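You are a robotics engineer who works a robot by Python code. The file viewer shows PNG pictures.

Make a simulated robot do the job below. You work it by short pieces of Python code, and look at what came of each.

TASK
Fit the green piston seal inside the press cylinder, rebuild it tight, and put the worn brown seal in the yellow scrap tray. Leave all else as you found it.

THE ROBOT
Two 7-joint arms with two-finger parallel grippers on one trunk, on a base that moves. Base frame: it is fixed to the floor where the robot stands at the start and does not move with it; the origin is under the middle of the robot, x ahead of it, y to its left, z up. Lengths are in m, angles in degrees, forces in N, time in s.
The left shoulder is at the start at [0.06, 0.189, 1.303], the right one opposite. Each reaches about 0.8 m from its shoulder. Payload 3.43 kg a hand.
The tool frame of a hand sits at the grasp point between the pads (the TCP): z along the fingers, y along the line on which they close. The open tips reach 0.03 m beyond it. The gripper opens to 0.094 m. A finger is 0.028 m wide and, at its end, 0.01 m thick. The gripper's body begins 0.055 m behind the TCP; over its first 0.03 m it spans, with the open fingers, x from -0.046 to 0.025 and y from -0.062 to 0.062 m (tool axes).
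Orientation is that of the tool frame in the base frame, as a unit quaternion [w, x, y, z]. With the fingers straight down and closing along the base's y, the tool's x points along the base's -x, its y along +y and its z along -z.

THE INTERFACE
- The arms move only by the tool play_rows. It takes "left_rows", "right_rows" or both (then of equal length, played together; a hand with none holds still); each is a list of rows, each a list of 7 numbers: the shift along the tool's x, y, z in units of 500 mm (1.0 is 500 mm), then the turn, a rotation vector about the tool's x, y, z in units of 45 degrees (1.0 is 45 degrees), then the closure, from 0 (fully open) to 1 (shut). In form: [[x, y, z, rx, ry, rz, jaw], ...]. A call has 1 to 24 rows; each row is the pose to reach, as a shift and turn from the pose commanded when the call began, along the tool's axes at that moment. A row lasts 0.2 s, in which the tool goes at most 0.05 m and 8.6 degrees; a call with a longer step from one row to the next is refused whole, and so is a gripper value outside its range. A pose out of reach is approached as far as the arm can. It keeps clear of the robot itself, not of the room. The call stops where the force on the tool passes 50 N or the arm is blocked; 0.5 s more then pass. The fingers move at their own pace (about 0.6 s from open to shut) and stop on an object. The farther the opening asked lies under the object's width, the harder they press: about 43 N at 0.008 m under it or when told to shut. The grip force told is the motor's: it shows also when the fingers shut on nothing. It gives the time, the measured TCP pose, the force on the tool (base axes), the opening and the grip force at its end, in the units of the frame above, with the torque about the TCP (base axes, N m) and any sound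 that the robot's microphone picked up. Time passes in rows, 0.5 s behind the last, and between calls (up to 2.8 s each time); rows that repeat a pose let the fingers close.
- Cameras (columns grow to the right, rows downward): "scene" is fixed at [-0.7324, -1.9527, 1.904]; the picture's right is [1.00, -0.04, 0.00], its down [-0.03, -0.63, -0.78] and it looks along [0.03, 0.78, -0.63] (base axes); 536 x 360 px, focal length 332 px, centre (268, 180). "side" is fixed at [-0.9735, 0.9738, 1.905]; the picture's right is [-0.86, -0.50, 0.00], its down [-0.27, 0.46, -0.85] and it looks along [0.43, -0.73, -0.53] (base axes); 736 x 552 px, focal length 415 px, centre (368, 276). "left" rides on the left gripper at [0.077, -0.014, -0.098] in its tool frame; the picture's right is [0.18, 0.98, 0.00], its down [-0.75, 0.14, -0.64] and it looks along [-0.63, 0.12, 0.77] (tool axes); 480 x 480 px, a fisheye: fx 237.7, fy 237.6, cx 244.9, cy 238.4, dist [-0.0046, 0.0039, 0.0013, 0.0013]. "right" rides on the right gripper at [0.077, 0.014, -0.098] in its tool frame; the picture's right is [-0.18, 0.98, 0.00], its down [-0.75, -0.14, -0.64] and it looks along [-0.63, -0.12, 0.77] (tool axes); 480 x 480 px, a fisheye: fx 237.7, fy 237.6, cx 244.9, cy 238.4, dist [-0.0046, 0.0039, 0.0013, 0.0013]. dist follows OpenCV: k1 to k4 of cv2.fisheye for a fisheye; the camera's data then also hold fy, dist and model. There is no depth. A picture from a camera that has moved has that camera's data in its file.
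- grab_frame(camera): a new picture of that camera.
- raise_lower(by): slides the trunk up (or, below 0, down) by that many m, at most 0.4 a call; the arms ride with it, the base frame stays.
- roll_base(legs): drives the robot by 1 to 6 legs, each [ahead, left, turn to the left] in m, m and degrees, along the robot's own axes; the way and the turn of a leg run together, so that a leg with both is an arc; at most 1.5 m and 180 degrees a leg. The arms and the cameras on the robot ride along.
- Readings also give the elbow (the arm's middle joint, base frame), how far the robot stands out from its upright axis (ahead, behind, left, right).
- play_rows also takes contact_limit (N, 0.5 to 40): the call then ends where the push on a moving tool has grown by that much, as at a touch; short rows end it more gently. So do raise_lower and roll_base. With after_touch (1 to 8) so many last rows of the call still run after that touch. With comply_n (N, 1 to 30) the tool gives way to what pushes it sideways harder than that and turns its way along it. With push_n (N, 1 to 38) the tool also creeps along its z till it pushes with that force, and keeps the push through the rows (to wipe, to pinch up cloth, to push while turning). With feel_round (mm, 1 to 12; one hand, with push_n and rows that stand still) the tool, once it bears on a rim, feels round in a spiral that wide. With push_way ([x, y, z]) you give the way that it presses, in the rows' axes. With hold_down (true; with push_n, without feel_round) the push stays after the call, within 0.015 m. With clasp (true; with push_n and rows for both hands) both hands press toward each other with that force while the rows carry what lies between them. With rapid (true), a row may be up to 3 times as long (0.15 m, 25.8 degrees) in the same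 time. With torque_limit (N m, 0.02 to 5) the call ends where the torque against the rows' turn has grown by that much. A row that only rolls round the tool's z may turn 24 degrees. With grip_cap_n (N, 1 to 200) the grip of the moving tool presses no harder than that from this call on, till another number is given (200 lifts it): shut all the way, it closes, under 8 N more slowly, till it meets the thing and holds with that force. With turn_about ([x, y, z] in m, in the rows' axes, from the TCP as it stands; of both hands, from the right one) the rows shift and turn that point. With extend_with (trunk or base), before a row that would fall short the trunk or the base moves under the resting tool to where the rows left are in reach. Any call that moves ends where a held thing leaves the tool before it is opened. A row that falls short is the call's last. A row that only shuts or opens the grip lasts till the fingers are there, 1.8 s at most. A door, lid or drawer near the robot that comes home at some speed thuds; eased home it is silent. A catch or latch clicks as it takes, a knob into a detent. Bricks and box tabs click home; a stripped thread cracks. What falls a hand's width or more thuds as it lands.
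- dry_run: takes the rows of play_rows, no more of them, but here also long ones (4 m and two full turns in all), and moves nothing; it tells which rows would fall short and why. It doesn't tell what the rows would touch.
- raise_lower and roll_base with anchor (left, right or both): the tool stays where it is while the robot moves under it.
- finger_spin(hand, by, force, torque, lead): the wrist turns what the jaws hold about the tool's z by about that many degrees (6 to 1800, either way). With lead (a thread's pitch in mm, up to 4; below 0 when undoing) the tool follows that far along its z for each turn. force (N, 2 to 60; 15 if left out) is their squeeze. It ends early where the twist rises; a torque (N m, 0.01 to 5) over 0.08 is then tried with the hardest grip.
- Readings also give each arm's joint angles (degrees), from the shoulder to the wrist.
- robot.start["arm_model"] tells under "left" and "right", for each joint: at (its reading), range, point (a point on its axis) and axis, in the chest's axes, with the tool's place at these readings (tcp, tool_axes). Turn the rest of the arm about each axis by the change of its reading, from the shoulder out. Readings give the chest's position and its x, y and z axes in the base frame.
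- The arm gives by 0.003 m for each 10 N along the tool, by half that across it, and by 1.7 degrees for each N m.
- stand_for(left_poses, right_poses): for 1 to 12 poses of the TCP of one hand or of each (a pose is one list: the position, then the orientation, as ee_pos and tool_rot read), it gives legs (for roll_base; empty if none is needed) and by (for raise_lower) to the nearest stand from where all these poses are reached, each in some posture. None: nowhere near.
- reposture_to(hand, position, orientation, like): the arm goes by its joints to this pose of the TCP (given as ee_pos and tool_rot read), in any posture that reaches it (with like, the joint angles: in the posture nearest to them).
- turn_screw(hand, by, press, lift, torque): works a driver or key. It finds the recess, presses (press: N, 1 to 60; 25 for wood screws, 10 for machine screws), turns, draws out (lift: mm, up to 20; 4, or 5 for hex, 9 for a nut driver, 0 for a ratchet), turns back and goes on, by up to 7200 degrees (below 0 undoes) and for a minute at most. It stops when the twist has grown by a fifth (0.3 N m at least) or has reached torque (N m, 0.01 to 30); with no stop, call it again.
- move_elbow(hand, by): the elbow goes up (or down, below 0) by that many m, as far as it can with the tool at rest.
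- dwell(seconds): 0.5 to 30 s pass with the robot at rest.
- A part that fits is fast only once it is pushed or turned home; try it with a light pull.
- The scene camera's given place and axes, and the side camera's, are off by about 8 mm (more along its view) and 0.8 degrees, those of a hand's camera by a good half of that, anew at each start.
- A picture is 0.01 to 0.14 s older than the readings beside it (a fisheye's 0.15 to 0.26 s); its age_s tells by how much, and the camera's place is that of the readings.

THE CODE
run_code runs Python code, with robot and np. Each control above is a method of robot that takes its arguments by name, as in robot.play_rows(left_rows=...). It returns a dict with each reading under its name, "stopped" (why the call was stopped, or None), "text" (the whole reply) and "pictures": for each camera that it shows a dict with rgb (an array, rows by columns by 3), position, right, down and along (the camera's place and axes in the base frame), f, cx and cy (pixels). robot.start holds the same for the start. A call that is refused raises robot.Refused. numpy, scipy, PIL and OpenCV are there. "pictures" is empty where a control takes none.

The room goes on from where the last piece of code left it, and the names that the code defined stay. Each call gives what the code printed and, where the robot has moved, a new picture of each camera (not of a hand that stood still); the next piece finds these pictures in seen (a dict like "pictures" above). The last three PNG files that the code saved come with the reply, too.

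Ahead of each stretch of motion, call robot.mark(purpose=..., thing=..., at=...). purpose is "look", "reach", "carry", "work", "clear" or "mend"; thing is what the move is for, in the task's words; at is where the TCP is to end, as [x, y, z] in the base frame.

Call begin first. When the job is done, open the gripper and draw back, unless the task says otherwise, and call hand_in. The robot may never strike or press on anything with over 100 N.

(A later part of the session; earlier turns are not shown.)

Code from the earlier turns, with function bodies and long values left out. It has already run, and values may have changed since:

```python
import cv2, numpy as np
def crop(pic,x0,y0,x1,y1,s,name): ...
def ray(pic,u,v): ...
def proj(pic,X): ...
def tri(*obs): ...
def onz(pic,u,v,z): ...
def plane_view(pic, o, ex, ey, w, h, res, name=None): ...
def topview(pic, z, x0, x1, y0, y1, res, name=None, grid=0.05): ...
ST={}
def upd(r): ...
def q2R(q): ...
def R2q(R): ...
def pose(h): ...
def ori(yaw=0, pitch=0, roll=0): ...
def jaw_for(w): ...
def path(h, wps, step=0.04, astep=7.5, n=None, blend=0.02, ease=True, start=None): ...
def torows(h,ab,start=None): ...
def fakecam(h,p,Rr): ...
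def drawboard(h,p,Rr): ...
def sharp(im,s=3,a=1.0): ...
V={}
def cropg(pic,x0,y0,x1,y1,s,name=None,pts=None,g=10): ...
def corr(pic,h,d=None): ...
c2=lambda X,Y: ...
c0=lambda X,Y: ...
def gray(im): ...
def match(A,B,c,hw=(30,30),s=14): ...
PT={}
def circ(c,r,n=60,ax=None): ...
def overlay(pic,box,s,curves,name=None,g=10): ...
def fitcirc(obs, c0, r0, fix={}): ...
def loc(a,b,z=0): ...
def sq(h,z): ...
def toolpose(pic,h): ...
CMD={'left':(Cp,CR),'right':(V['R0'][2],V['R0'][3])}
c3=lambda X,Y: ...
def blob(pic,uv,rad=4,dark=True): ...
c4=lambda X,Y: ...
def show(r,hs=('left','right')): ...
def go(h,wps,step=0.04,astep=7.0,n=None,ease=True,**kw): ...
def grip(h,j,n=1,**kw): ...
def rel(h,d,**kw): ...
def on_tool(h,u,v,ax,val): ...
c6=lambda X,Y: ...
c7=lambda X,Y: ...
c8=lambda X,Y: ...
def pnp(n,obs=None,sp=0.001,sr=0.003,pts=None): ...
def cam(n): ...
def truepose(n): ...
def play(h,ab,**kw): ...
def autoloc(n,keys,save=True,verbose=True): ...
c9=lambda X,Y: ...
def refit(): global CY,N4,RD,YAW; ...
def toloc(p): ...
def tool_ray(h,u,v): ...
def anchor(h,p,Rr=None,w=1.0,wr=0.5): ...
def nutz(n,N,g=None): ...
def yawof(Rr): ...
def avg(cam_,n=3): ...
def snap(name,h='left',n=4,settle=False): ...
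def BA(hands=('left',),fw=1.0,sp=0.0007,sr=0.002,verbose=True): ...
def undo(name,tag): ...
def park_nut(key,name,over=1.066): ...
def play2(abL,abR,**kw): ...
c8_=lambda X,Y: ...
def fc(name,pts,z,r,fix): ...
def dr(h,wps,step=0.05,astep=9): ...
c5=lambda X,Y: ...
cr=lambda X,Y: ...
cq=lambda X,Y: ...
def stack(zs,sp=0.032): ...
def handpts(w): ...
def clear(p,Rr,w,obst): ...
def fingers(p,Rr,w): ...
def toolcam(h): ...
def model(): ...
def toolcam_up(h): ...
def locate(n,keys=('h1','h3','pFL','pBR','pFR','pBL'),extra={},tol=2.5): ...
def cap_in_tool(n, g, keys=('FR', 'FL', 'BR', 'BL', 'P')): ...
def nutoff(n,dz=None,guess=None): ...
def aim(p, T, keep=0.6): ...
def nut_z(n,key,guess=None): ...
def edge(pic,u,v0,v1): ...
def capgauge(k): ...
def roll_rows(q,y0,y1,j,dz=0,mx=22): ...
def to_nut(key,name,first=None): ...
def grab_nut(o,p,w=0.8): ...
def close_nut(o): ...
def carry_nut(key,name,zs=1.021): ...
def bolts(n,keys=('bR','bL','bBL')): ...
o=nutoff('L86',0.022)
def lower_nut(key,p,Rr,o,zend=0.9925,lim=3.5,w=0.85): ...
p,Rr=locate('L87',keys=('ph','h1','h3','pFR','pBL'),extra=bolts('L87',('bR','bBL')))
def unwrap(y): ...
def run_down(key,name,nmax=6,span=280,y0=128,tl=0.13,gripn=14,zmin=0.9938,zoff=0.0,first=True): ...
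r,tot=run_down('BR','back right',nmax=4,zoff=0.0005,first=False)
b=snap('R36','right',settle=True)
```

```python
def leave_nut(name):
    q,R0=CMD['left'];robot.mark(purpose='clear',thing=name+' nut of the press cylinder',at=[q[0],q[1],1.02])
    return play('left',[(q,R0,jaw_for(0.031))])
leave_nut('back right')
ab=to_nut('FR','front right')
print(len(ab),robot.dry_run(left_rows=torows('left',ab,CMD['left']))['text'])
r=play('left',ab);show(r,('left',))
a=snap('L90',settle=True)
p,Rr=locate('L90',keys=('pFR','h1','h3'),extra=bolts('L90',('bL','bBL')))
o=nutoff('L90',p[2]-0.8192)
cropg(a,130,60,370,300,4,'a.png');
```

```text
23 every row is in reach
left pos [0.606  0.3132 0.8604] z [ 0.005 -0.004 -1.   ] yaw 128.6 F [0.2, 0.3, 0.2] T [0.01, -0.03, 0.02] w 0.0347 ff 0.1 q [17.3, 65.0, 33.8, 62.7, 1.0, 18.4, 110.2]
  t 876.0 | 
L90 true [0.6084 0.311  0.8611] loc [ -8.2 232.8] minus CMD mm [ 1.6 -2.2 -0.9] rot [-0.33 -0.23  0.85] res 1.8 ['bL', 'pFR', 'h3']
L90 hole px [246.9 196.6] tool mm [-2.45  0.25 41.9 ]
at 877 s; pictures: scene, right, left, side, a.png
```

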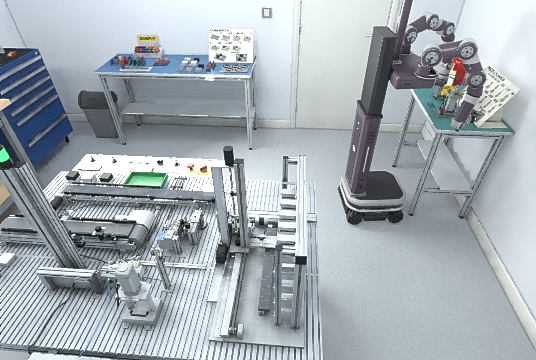

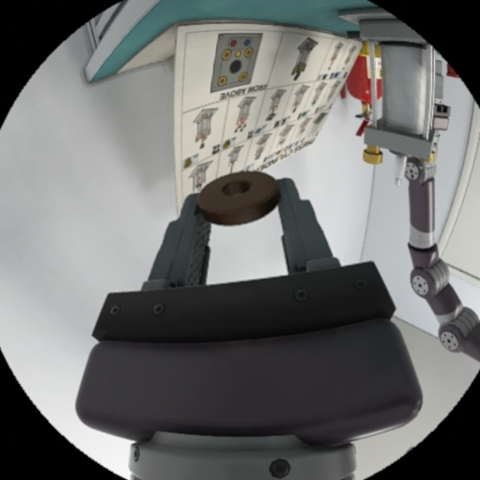

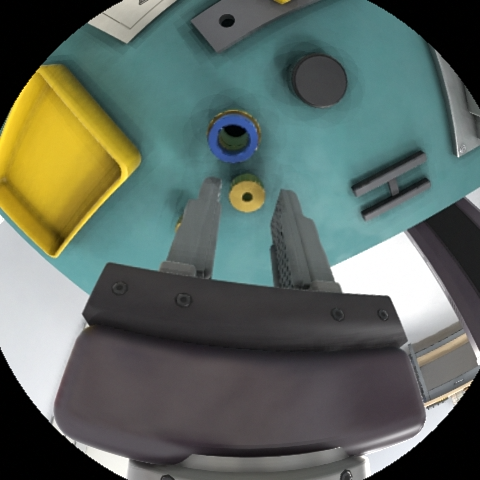

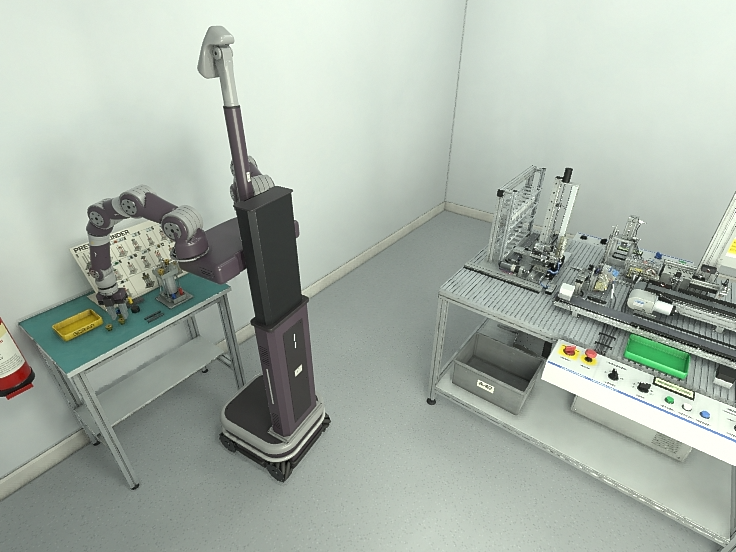

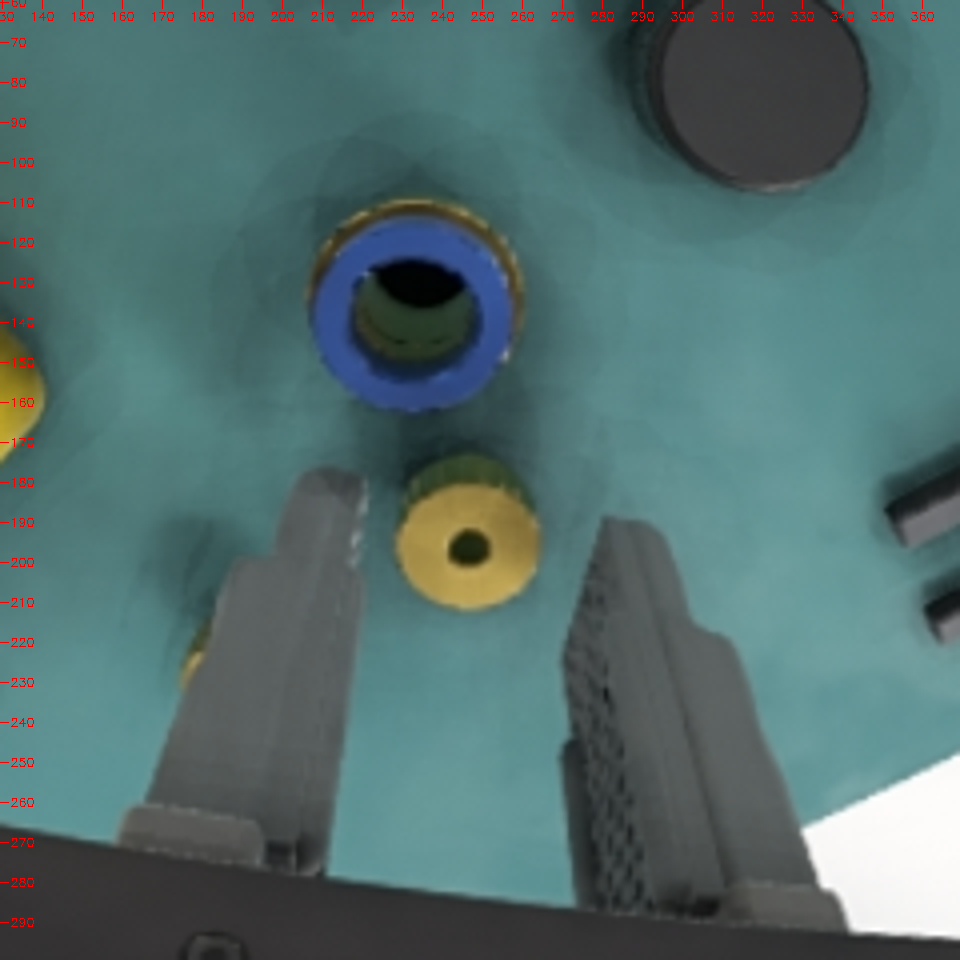

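```python
zt=pose('left')[0][2]-0.0005
o=nutoff('L90',zt-0.8192)
r=grab_nut(o,np.array([0,0,zt]),w=0.85)
a=snap('L91',settle=True)
zt=pose('left')[0][2]-0.0005
o=nutoff('L91',zt-0.8192)
if np.hypot(o[0],o[1])<0.0016:
    r=close_nut(o)
    a=snap('L92');dzn=pose('left')[0][2]-0.0005-0.8192;o=nutoff('L92',dzn)
cropg(a,170,130,330,290,6,'a.png');
```

```text
L90 hole px [246.9 196.6] tool mm [-1.79  0.12 40.7 ]
left pos [0.6058 0.3132 0.843 ] z [ 0.005 -0.004 -1.   ] yaw 128.6 F [-0.8, 0.0, 0.4] T [0.01, 0.02, -0.03] w 0.0347 ff 0.2 q [17.4, 68.3, 33.2, 60.3, 1.0, 18.0, 110.0]
  t 877.5 | 
L91 hole px [246.6 208.3] tool mm [ 2.00e-02 -4.70e-01  2.32e+01]
left pos [0.6052 0.3139 0.844 ] z [ 0.005 -0.004 -1.   ] yaw 128.6 F [-0.6, 0.8, 0.4] T [-0.04, 0.03, 0.0] w 0.0235 ff 20.9 q [17.5, 68.4, 33.2, 60.2, 1.4, 17.9, 109.6]
  t 879.5 | 
L92 hole px [247.5 209. ] tool mm [-1.07  0.25 24.3 ]
at 879 s; pictures: scene, left, side, a.png
```

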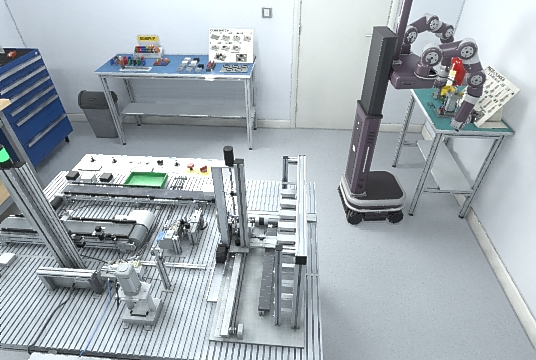

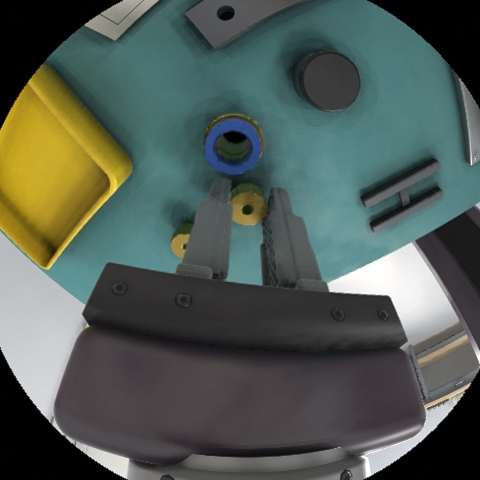

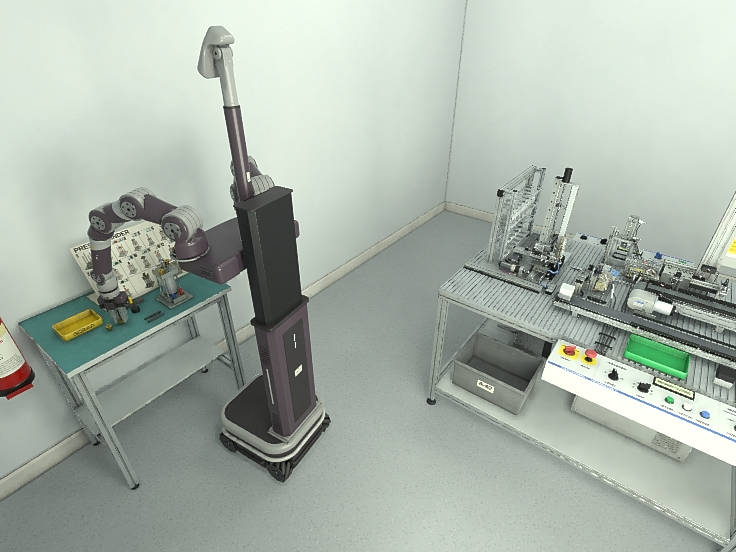

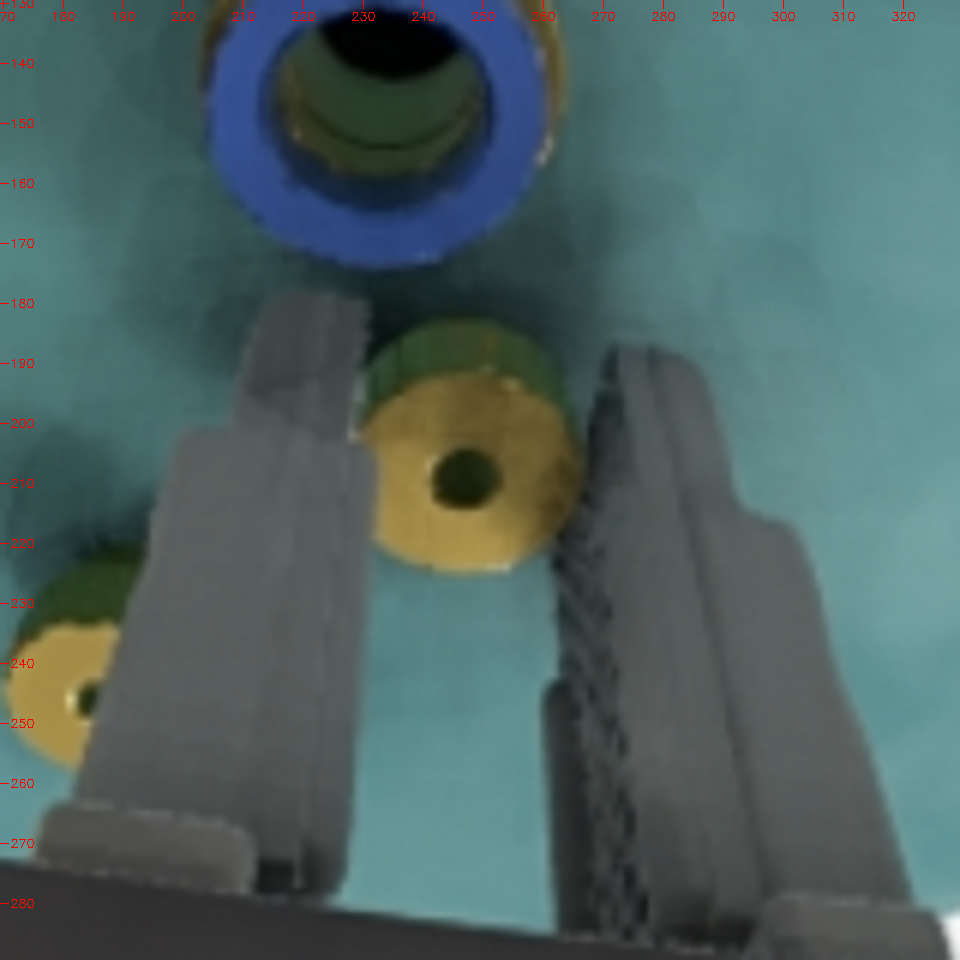

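```python
anchor('left',CMD['left'][0],pose('left')[1],w=0,wr=0.6)
ab=carry_nut('FR','front right')
r=play('left',ab,grip_cap_n=20);show(r,('left',))
a=snap('L93',settle=True)
cropg(a,130,60,370,300,4,'a.png')
b=snap('R37','right');cropg(b,395,140,455,200,14,'b.png');
c=cam('L93')
for k in('ph','h1','h3','pBL','bR','bL','bBL','nFL','nBR','tBL'): print(k,np.round(proj(c,PT[k]),1))
```

```text
left pos [0.5525 0.0518 1.0207] z [ 0.001 -0.003 -1.   ] yaw 128.0 F [-0.1, 0.1, -0.6] T [-0.01, 0.0, 0.01] w 0.0235 ff 20.7 q [-21.6, 29.9, 38.6, 90.7, 0.7, 20.5, 148.9]
  t 882.2 | 
ph [214.2 195.3]
h1 [114.7 131. ]
h3 [ 89.  161.7]
pBL [ 98.7 237.1]
bR [273.9 148. ]
bL [214.6 186.1]
bBL [163.8 126.1]
nFL [183.2 228.4]
nBR [190.7 122.8]
tBL [134.2 170.7]
at 883 s; pictures: scene, right, left, side, a.png, b.png
```

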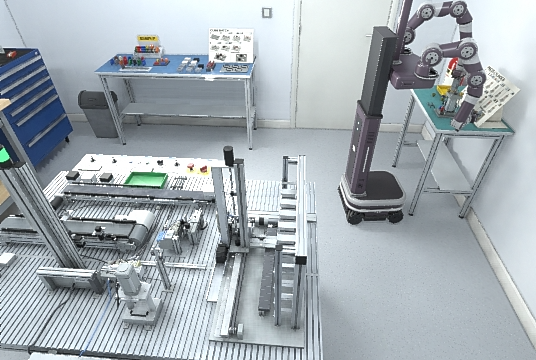

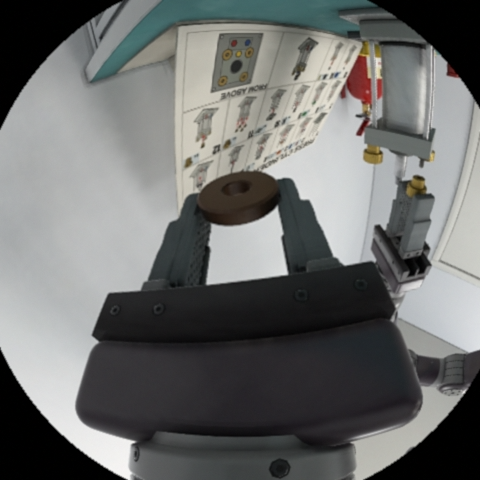

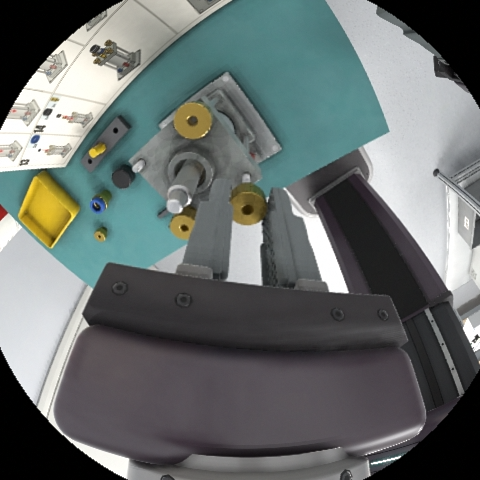

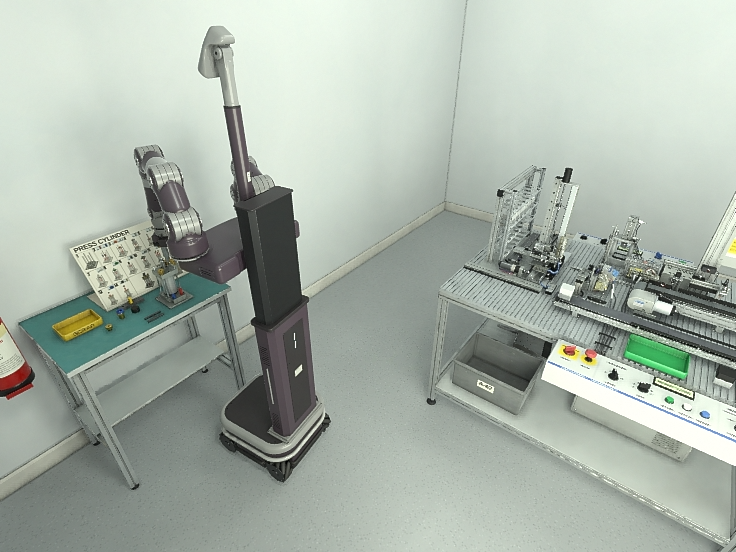

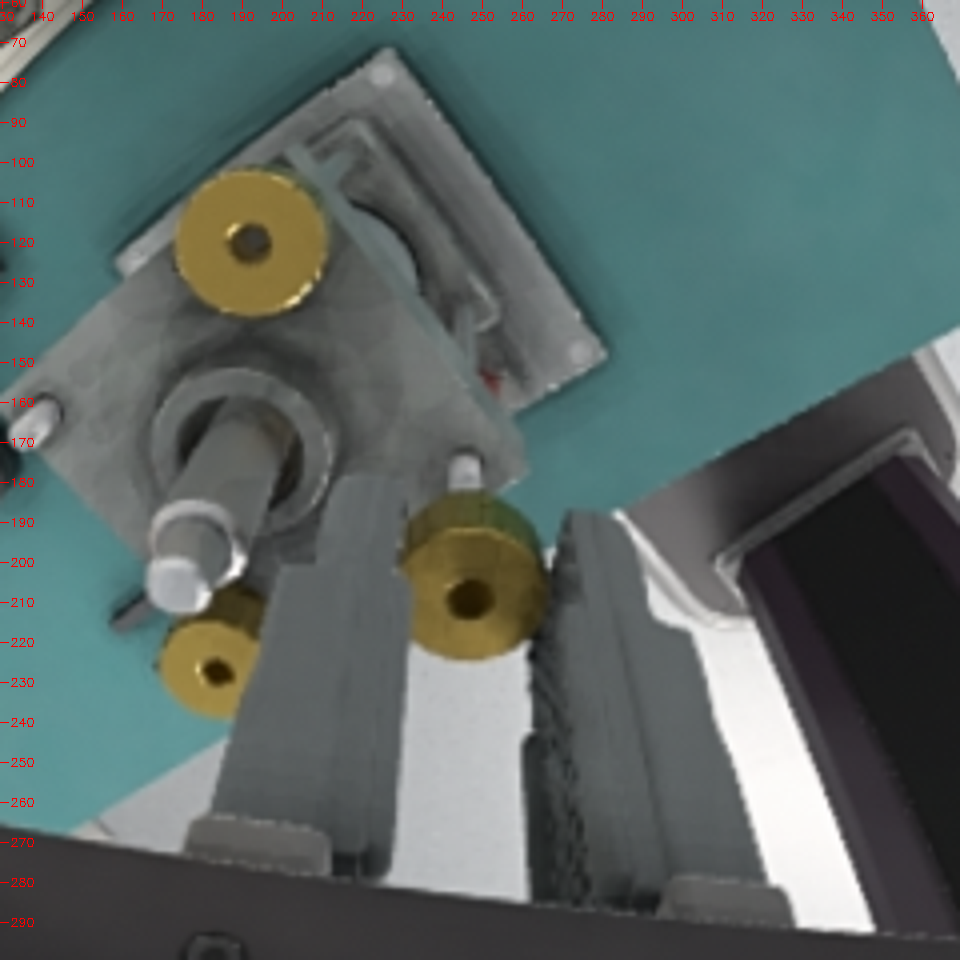

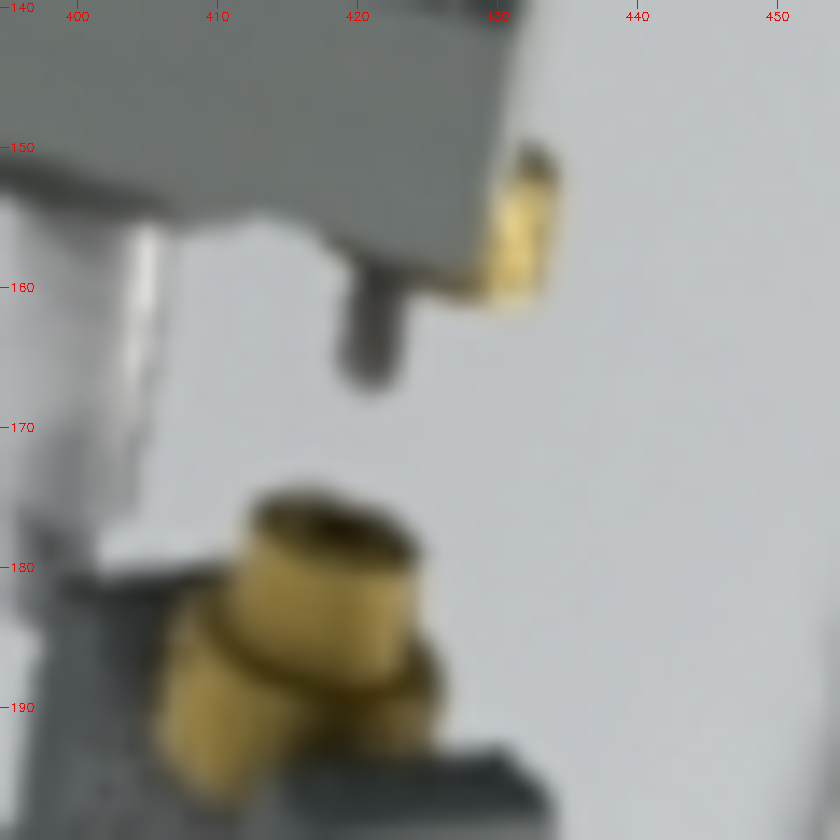

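```python
a=V['L93'][1]
ex={'nBR':blob(a,(192,120),7),'nFL':blob(a,(183.5,227),5),'bR':blob(a,(274.5,147.7),4,dark=False)}
p,Rr=locate('L93',keys=('h1','h3','pBL'),extra=ex)
c=cam('L93');c['rgb']=a['rgb']
overlay(c,(120,100,280,240),6,[circ(np.r_[PT[k][:2],z],0.003,30) for z in(0.948,0.9615) for k in('tBL','tFR')]+[circ(PT[k],0.012,60) for k in('nBR','nFL')]+[circ(loc(0,0,0.9597),0.017,80)],'a.png');
o=nutoff('L93',0.023)
print('nut bottom',p+Rr.apply([o[0],o[1],0.044]),PT['tFR'])
# nut bottom height and offset from the side camera
cr=cam('R37')
for dzn in(0.022,0.023,0.024):
    oo=on_tool('left',247.5,209,2,dzn);print(dzn,proj(cr,p+Rr.apply([oo[0],oo[1],dzn+0.0215])),proj(cr,PT['tFR']))
```

```text
L93 true [0.5546 0.0517 1.0208] loc [-29.1 -31.1] minus CMD mm [ 0.7 -1.2 -0.2] rot [-0.27 -0.15  0.16] res 0.63 ['nBR', 'nFL', 'bR', 'h1', 'h3', 'pBL']
L93 hole px [247.5 209. ] tool mm [-0.26  0.12 23.  ]
nut bottom [0.55448234 0.0516674  0.97675468] [0.55390067 0.05297077 0.9615    ]
0.022 [418.9215711  177.10983604] [422.42666691 164.11333482]
0.023 [419.53958065 176.33199192] [422.42666691 164.11333482]
0.024 [420.15731748 175.55275491] [422.42666691 164.11333482]
at 883 s; pictures: a.png
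```

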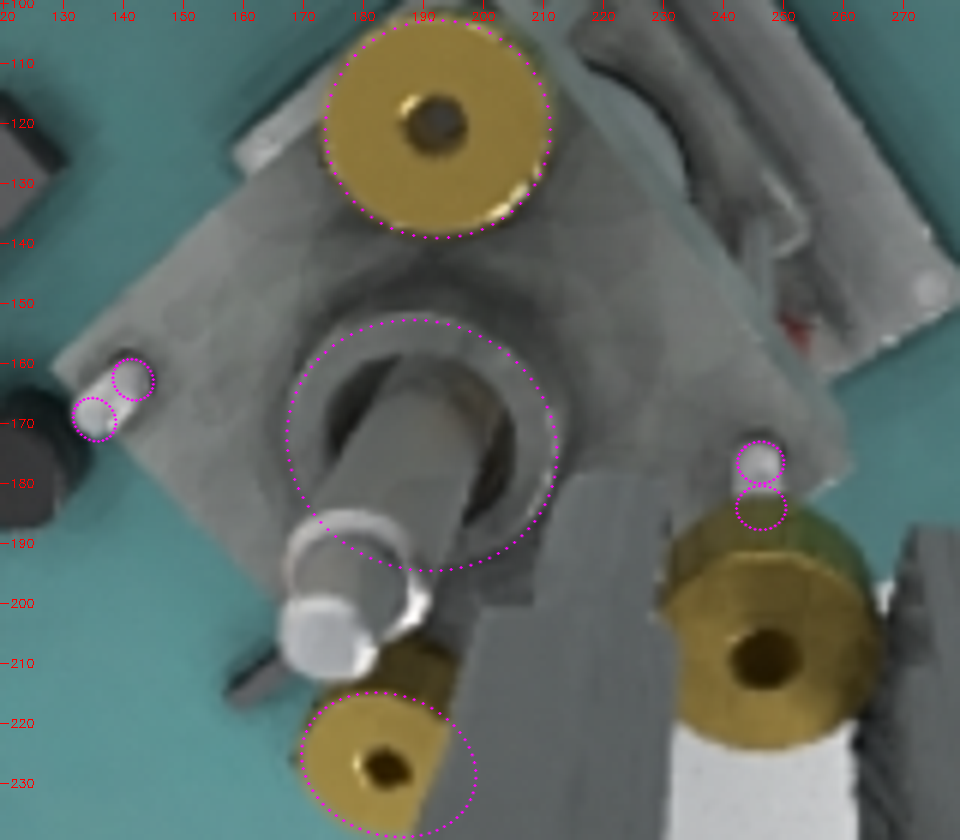

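```python
r=lower_nut('FR',p,Rr,o,w=0.9)
a=snap('L94',settle=True);print(ST['left_wrist_force'],CMD['left'][0])
nutoff('L94',0.023)
b=snap('R38','right');cropg(b,395,140,455,200,14,'b.png');
```

```text
shift mm [-0.52  1.17]
left pos [0.5537 0.0534 0.9983] z [ 0.002 -0.005 -1.   ] yaw 128.0 F [-0.7, -0.7, -0.8] T [0.0, 0.04, 0.01] w 0.0235 ff 20.7 q [-21.4, 33.4, 39.5, 88.7, 0.8, 18.1, 148.6]
  t 885.0 | stopped in row 9 (left hand): the force on the tool changed by as much as was asked; the commanded pose now lies on the row's line, as far along as the tool got
[-0.5, -1.8, -1.4] [0.55337717 0.0541438  0.99825   ]
L94 hole px [247.4 208.6] tool mm [ 0.03  0.   23.  ]
at 885 s; pictures: scene, left, side, b.png
```

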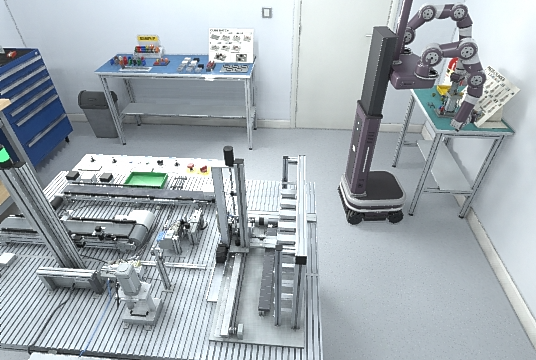

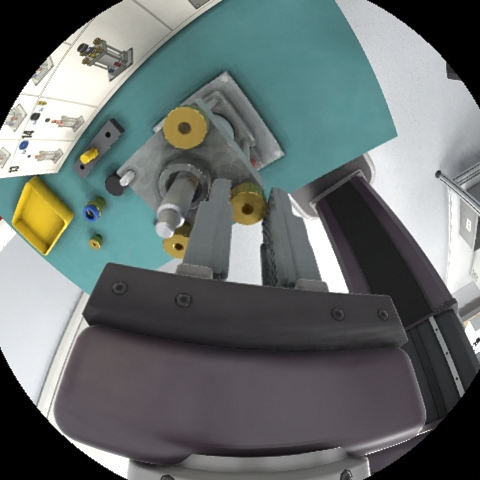

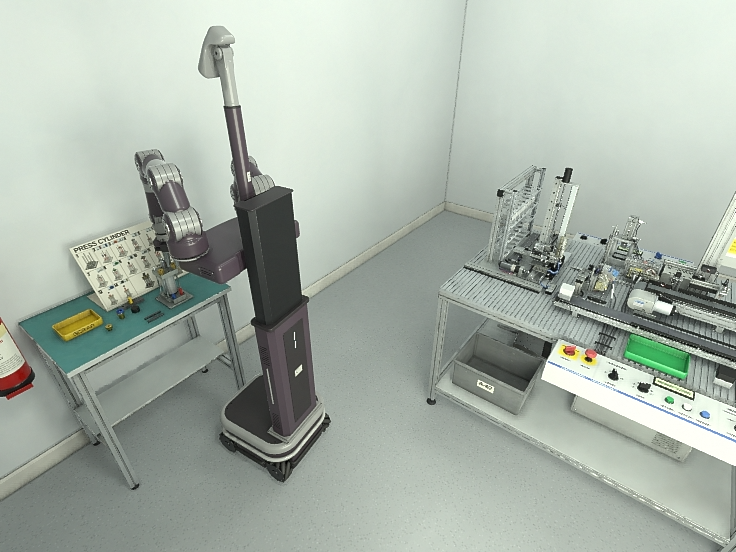

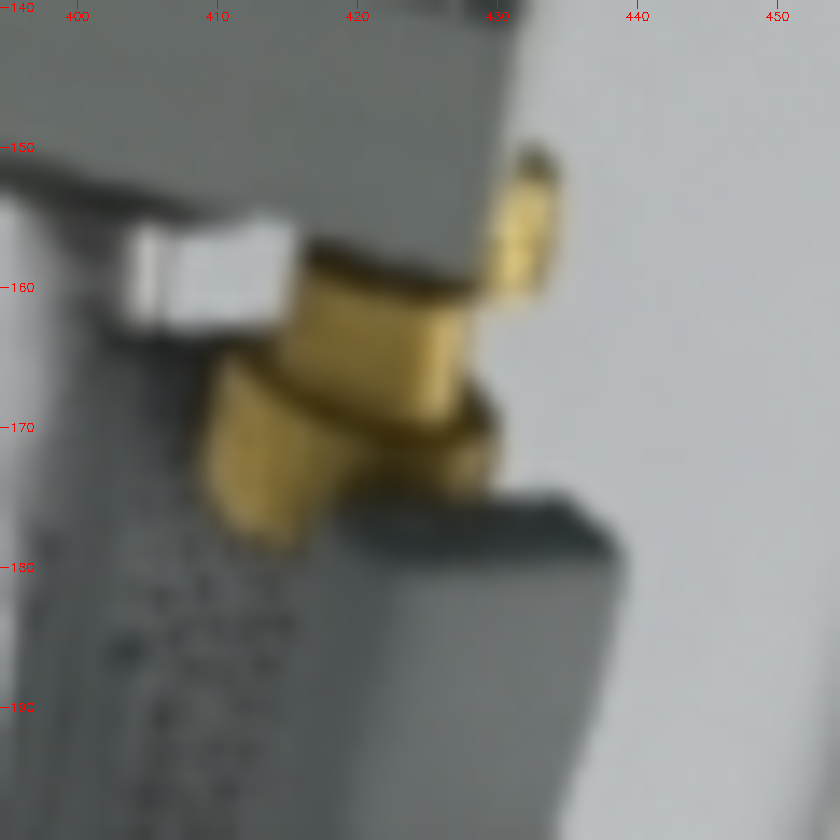

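```python
CMD['left']=(CMD['left'][0],CMD['left'][1])
r,tot=run_down('FR','front right',nmax=7,zoff=0.0)
b=snap('R39','right',settle=True);cropg(b,345,110,455,210,9,'b.png');print(capgauge('R39'))
a=snap('L95');nutoff('L95',0.023);show(r,('left',));print(CMD['left'][0])
```

```text
0 tot 280 z 0.9969 F [-1.3, -4.3, -1.4] T [-0.07, 0.08, -0.01] w 0.0235 q7 -130.0 t 889.2 None
1 tot 560 z 0.9955 F [-0.9, -2.6, 3.3] T [-0.05, 0.09, 0.05] w 0.0226 q7 -132.1 t 897.8 None
2 tot 840 z 0.9963 F [0.3, -1.1, 1.5] T [-0.03, 0.0, -0.01] w 0.0227 q7 -131.2 t 905.9 None
3 tot 1121 z 0.9947 F [-2.1, -0.9, 0.6] T [-0.02, 0.1, 0.02] w 0.0234 q7 -131.9 t 913.7 None
4 tot 1401 z 0.9945 F [-1.2, -3.5, 2.3] T [-0.13, -0.03, -0.02] w 0.0234 q7 -131.3 t 921.7 None
5 tot 1453 z 0.9942 F [-0.8, -0.2, -1.0] T [0.02, 0.03, 0.0] w 0.0233 q7 97.1 t 927.5 stopped in row 5 (left hand): the torque grew by the amount asked; the commanded pose is now the measured one
stopped in row 5 (left hand): the torque grew by the amount asked; the commanded pose is now the measured one
[150.68 150.68 127.75]
L95 hole px [247.7 206.5] tool mm [ 1.48 -0.13 23.  ]
left pos [0.5529 0.0546 0.9942] z [-0.009 -0.002 -1.   ] yaw 76.4 F [-0.6, 0.3, -1.1] T [-0.04, 0.0, 0.03] w 0.0233 ff 13.7 q [-21.3, 35.1, 37.9, 89.0, 0.6, 18.5, 97.1]
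  t 928.0 | stopped in row 5 (left hand): the torque grew by the amount asked; the commanded pose is now the measured one
[0.55337717 0.0541438  0.99488048]
at 928 s; pictures: scene, left, side, b.png
```

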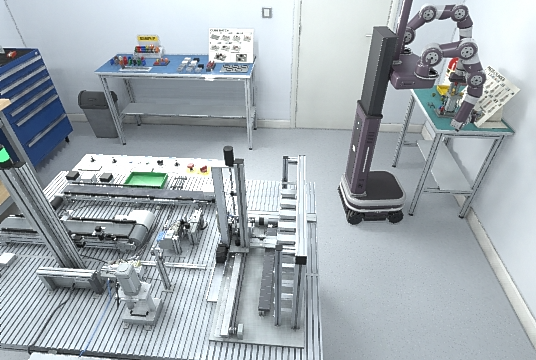

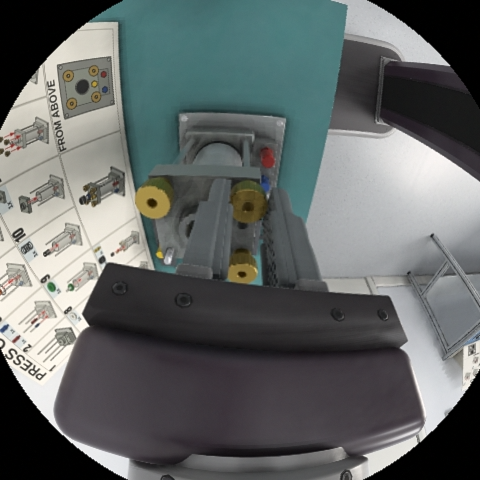

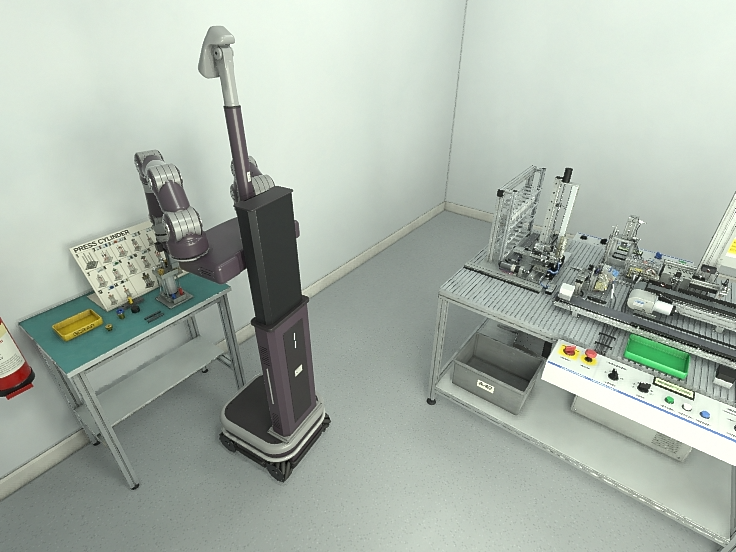

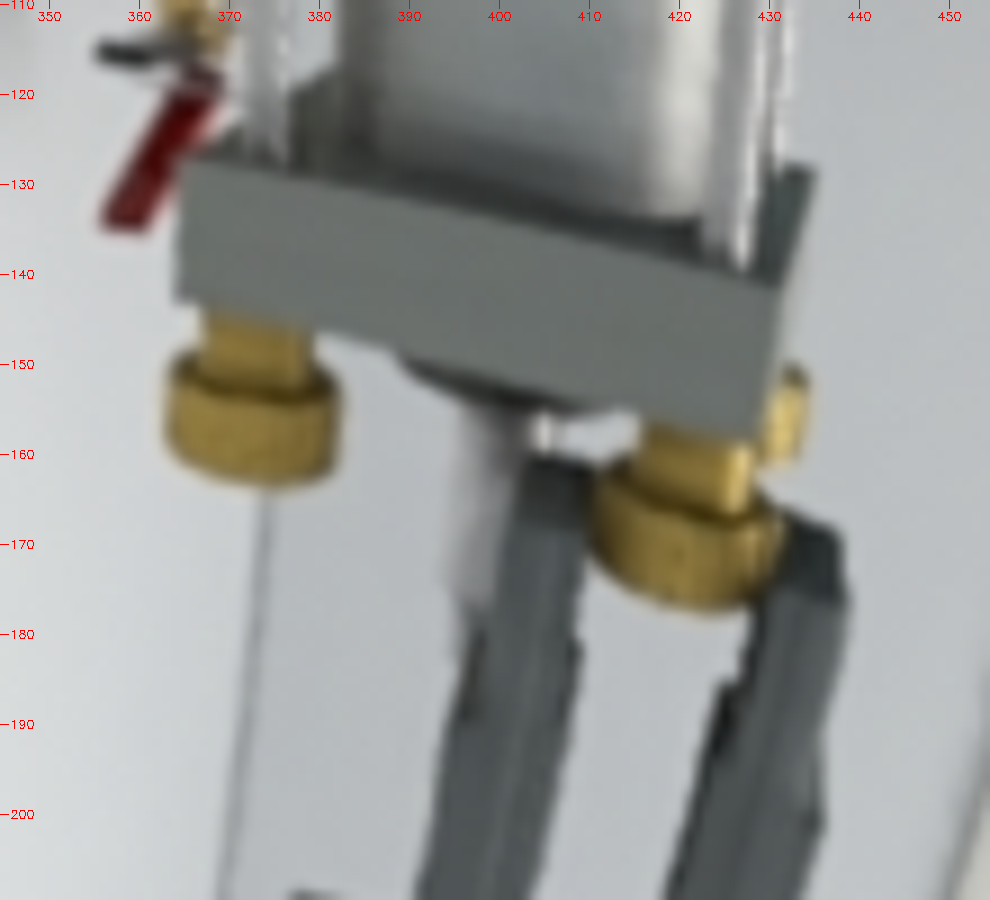

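```python
CMD['left']=pose('left')
leave_nut('front right')
ab=to_nut('BL','back left')
print(len(ab),robot.dry_run(left_rows=torows('left',ab,CMD['left']))['text'])
r=play('left',ab);show(r,('left',))
a=snap('L96',settle=True)
zt=pose('left')[0][2]-0.0005
o=nutoff('L96',zt-0.8192)
cropg(a,130,60,370,300,4,'a.png');
```

```text
13 every row is in reach
left pos [0.6129 0.3627 0.8616] z [ 0.005  0.002 -1.   ] yaw 127.9 F [0.8, -0.5, 0.8] T [-0.03, 0.0, -0.02] w 0.0344 ff 0.0 q [23.3, 68.9, 29.3, 59.0, 0.1, 22.4, 104.5]
  t 932.4 | 
L96 hole px [247.9 198.1] tool mm [-3.42  1.08 41.9 ]
at 933 s; pictures: scene, right, left, side, a.png
```

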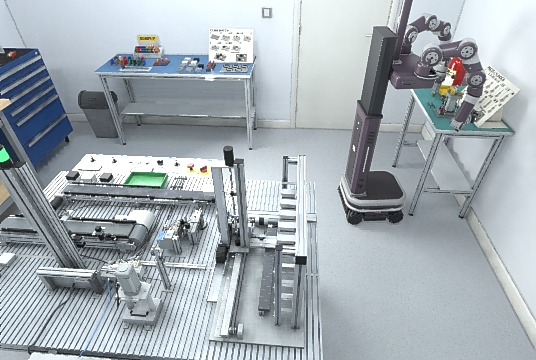

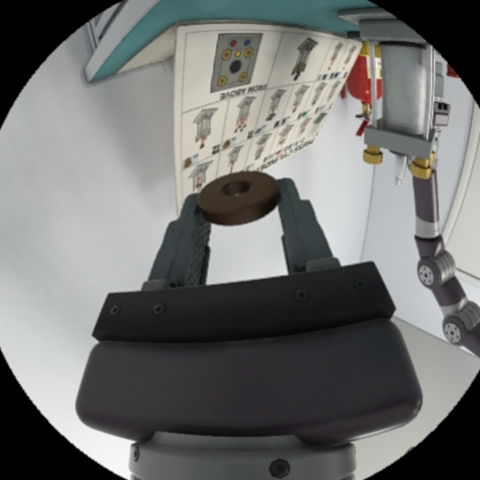

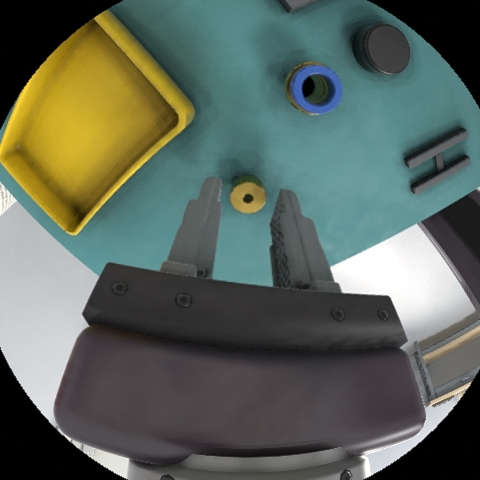

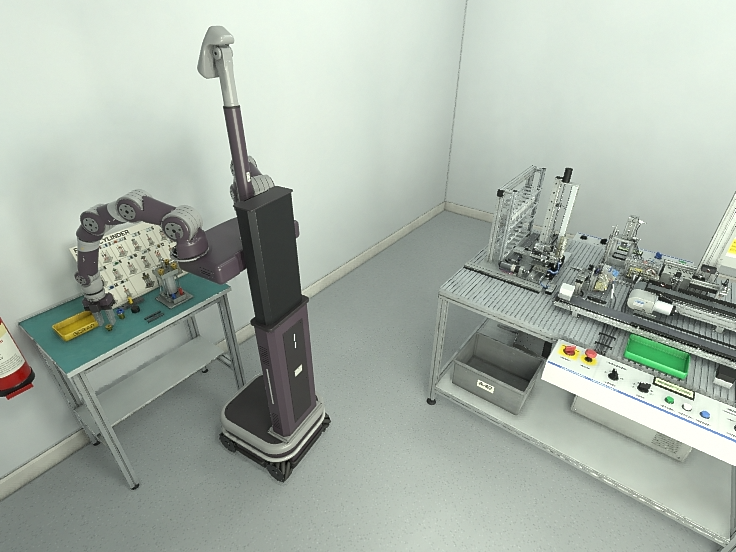

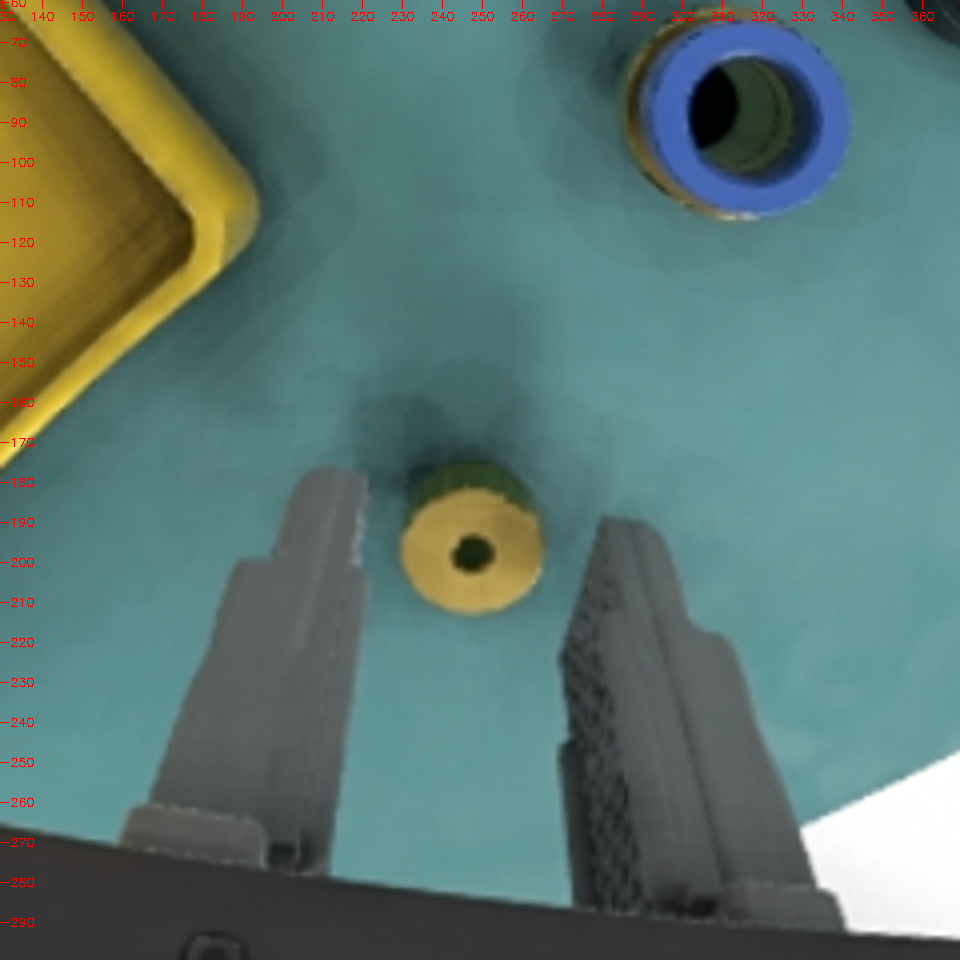

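```python
r=grab_nut(o,np.array([0,0,zt]),w=0.85)
a=snap('L97',settle=True)
zt=pose('left')[0][2]-0.0005
o=nutoff('L97',zt-0.8192)
if np.hypot(o[0],o[1])<0.002:
    r=close_nut(o)
    a=snap('L98');dzn=pose('left')[0][2]-0.0005-0.8192;o=nutoff('L98',dzn)
    if 0.021<ST['left_gripper_width']<0.0245 and abs(o[0])<0.0015:
        anchor('left',CMD['left'][0],pose('left')[1],w=0,wr=0.5)
        ab=carry_nut('BL','back left')
        r=play('left',ab,grip_cap_n=20);show(r,('left',))
        a=snap('L99',settle=True)
        c=cam('L99')
        for k in('ph','h1','h3','bR','bL','bBL','nFL','nBR','nFR','tBL'): print(k,np.round(proj(c,PT[k]),1))
cropg(a,130,60,370,300,4,'a.png');
```

```text
left pos [0.6103 0.3659 0.8442] z [ 0.004  0.    -1.   ] yaw 127.9 F [0.1, 0.0, -0.5] T [-0.03, 0.01, 0.0] w 0.0344 ff 0.1 q [23.7, 72.6, 28.5, 56.3, 0.1, 22.2, 104.1]
  t 933.8 | 
L97 hole px [248.5 207.9] tool mm [-0.39  0.77 24.6 ]
left pos [0.6102 0.3662 0.8439] z [ 0.  0. -1.] yaw 128.0 F [0.2, 0.5, 0.2] T [0.0, 0.02, 0.03] w 0.0233 ff 17.2 q [23.7, 72.6, 28.5, 56.3, 0.0, 22.5, 104.2]
  t 935.5 | 
L98 hole px [247.7 206.7] tool mm [ 0.62  0.06 24.2 ]
left pos [0.6215 0.103  1.0221] z [ 0.007  0.001 -1.   ] yaw 127.9 F [0.0, -0.7, -0.1] T [-0.01, 0.0, 0.02] w 0.0233 ff 20.7 q [-12.1, 38.1, 32.4, 81.2, -0.3, 27.8, 140.2]
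  t 938.2 | 
ph [311.  213.6]
h1 [171.2 135.1]
h3 [137.1 165.6]
bR [330.7 162.9]
bL [271.3 196.3]
bBL [226.3 134.2]
nFL [284.8 245. ]
nBR [319.6 149.8]
nFR [349.7 212.7]
tBL [244.4 187.1]
at 939 s; pictures: scene, right, left, side, a.png
```

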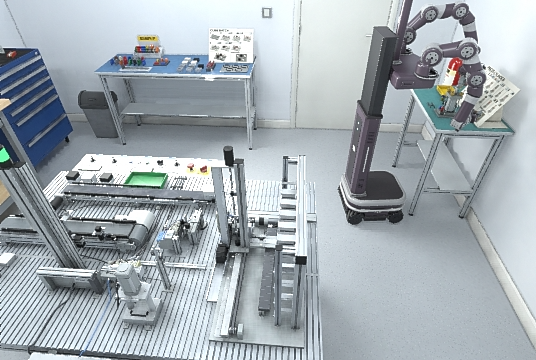

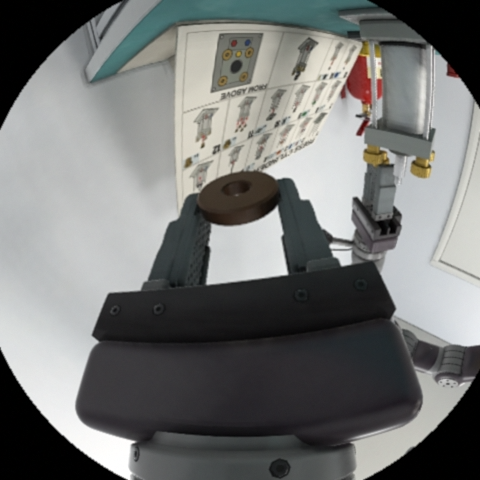

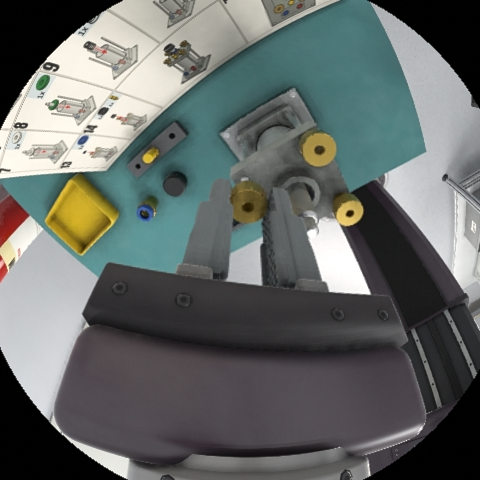

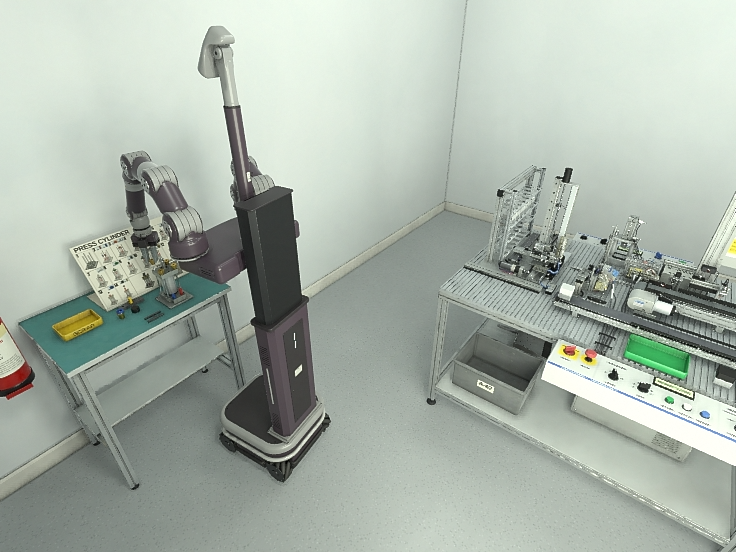

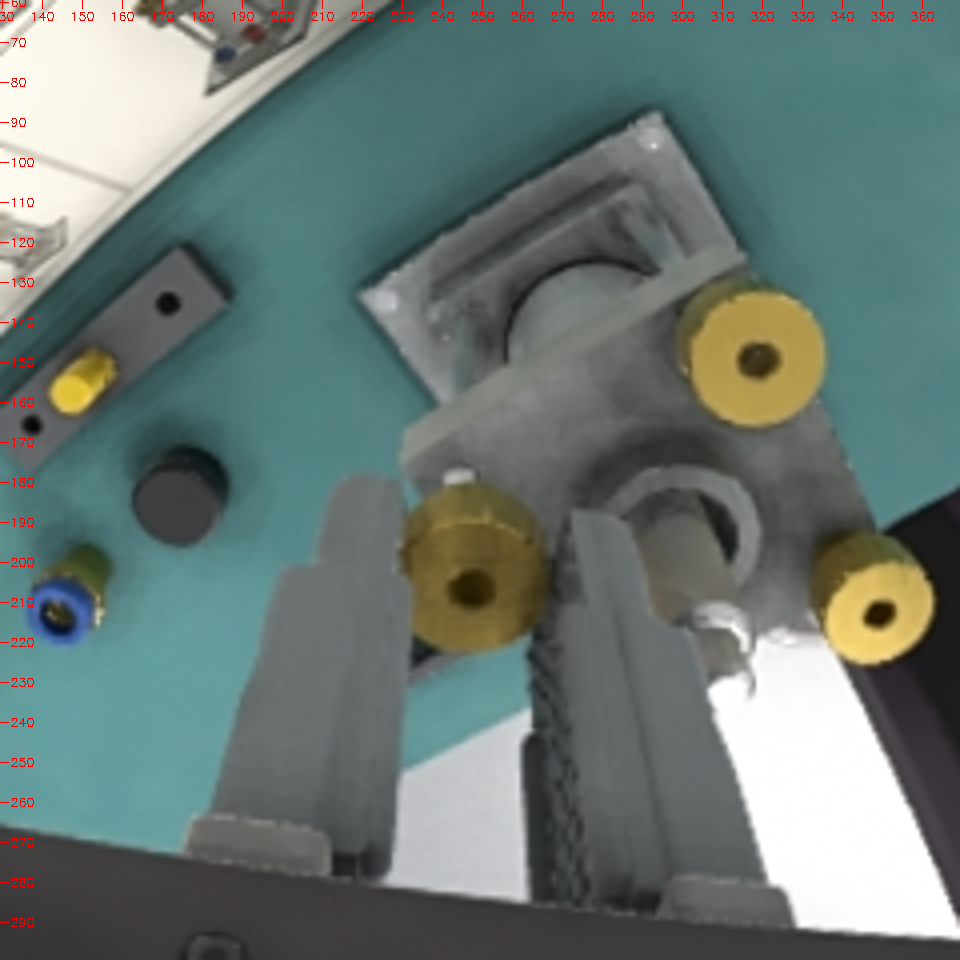

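```python
a=V['L99'][1]
ex={'nBR':blob(a,(319,149.5),7),'nFR':blob(a,(349.3,212.7),5),'bBL':blob(a,(226,134.5),4,dark=False)}
p,Rr=locate('L99',keys=('h1','h3'),extra=ex)
c=cam('L99');c['rgb']=a['rgb']
overlay(c,(215,110,375,250),6,[circ(np.r_[PT[k][:2],z],0.003,30) for z in(0.948,0.9615) for k in('tBL',)]+[circ(PT[k],0.012,60) for k in('nBR','nFR')]+[circ(loc(0,0,0.9597),0.017,80)],'a.png');
o=nutoff('L99',0.0245)
nb=p+Rr.apply([o[0],o[1],0.045]);print('nut bottom',nb,PT['tBL'])
if np.linalg.norm((nb-PT['tBL'])[:2])<0.004:
    r=lower_nut('BL',p,Rr,o,w=0.9,zend=0.994)
    a=snap('L100',settle=True);print(ST['left_wrist_force'],CMD['left'][0])
    nutoff('L100',0.0245)
```

```text
L99 true [0.6222 0.1006 1.0206] loc [31.8 25.8] minus CMD mm [ 1.3 -4.4 -0.4] rot [ 0.05 -0.56  0.06] res 0.47 ['nBR', 'nFR', 'bBL', 'h1', 'h3']
L99 hole px [247.7 206.8] tool mm [ 0.35  0.12 24.5 ]
nut bottom [0.62276685 0.10028773 0.97564041] [0.62092418 0.10500776 0.9615    ]
at 939 s; pictures: a.png
```

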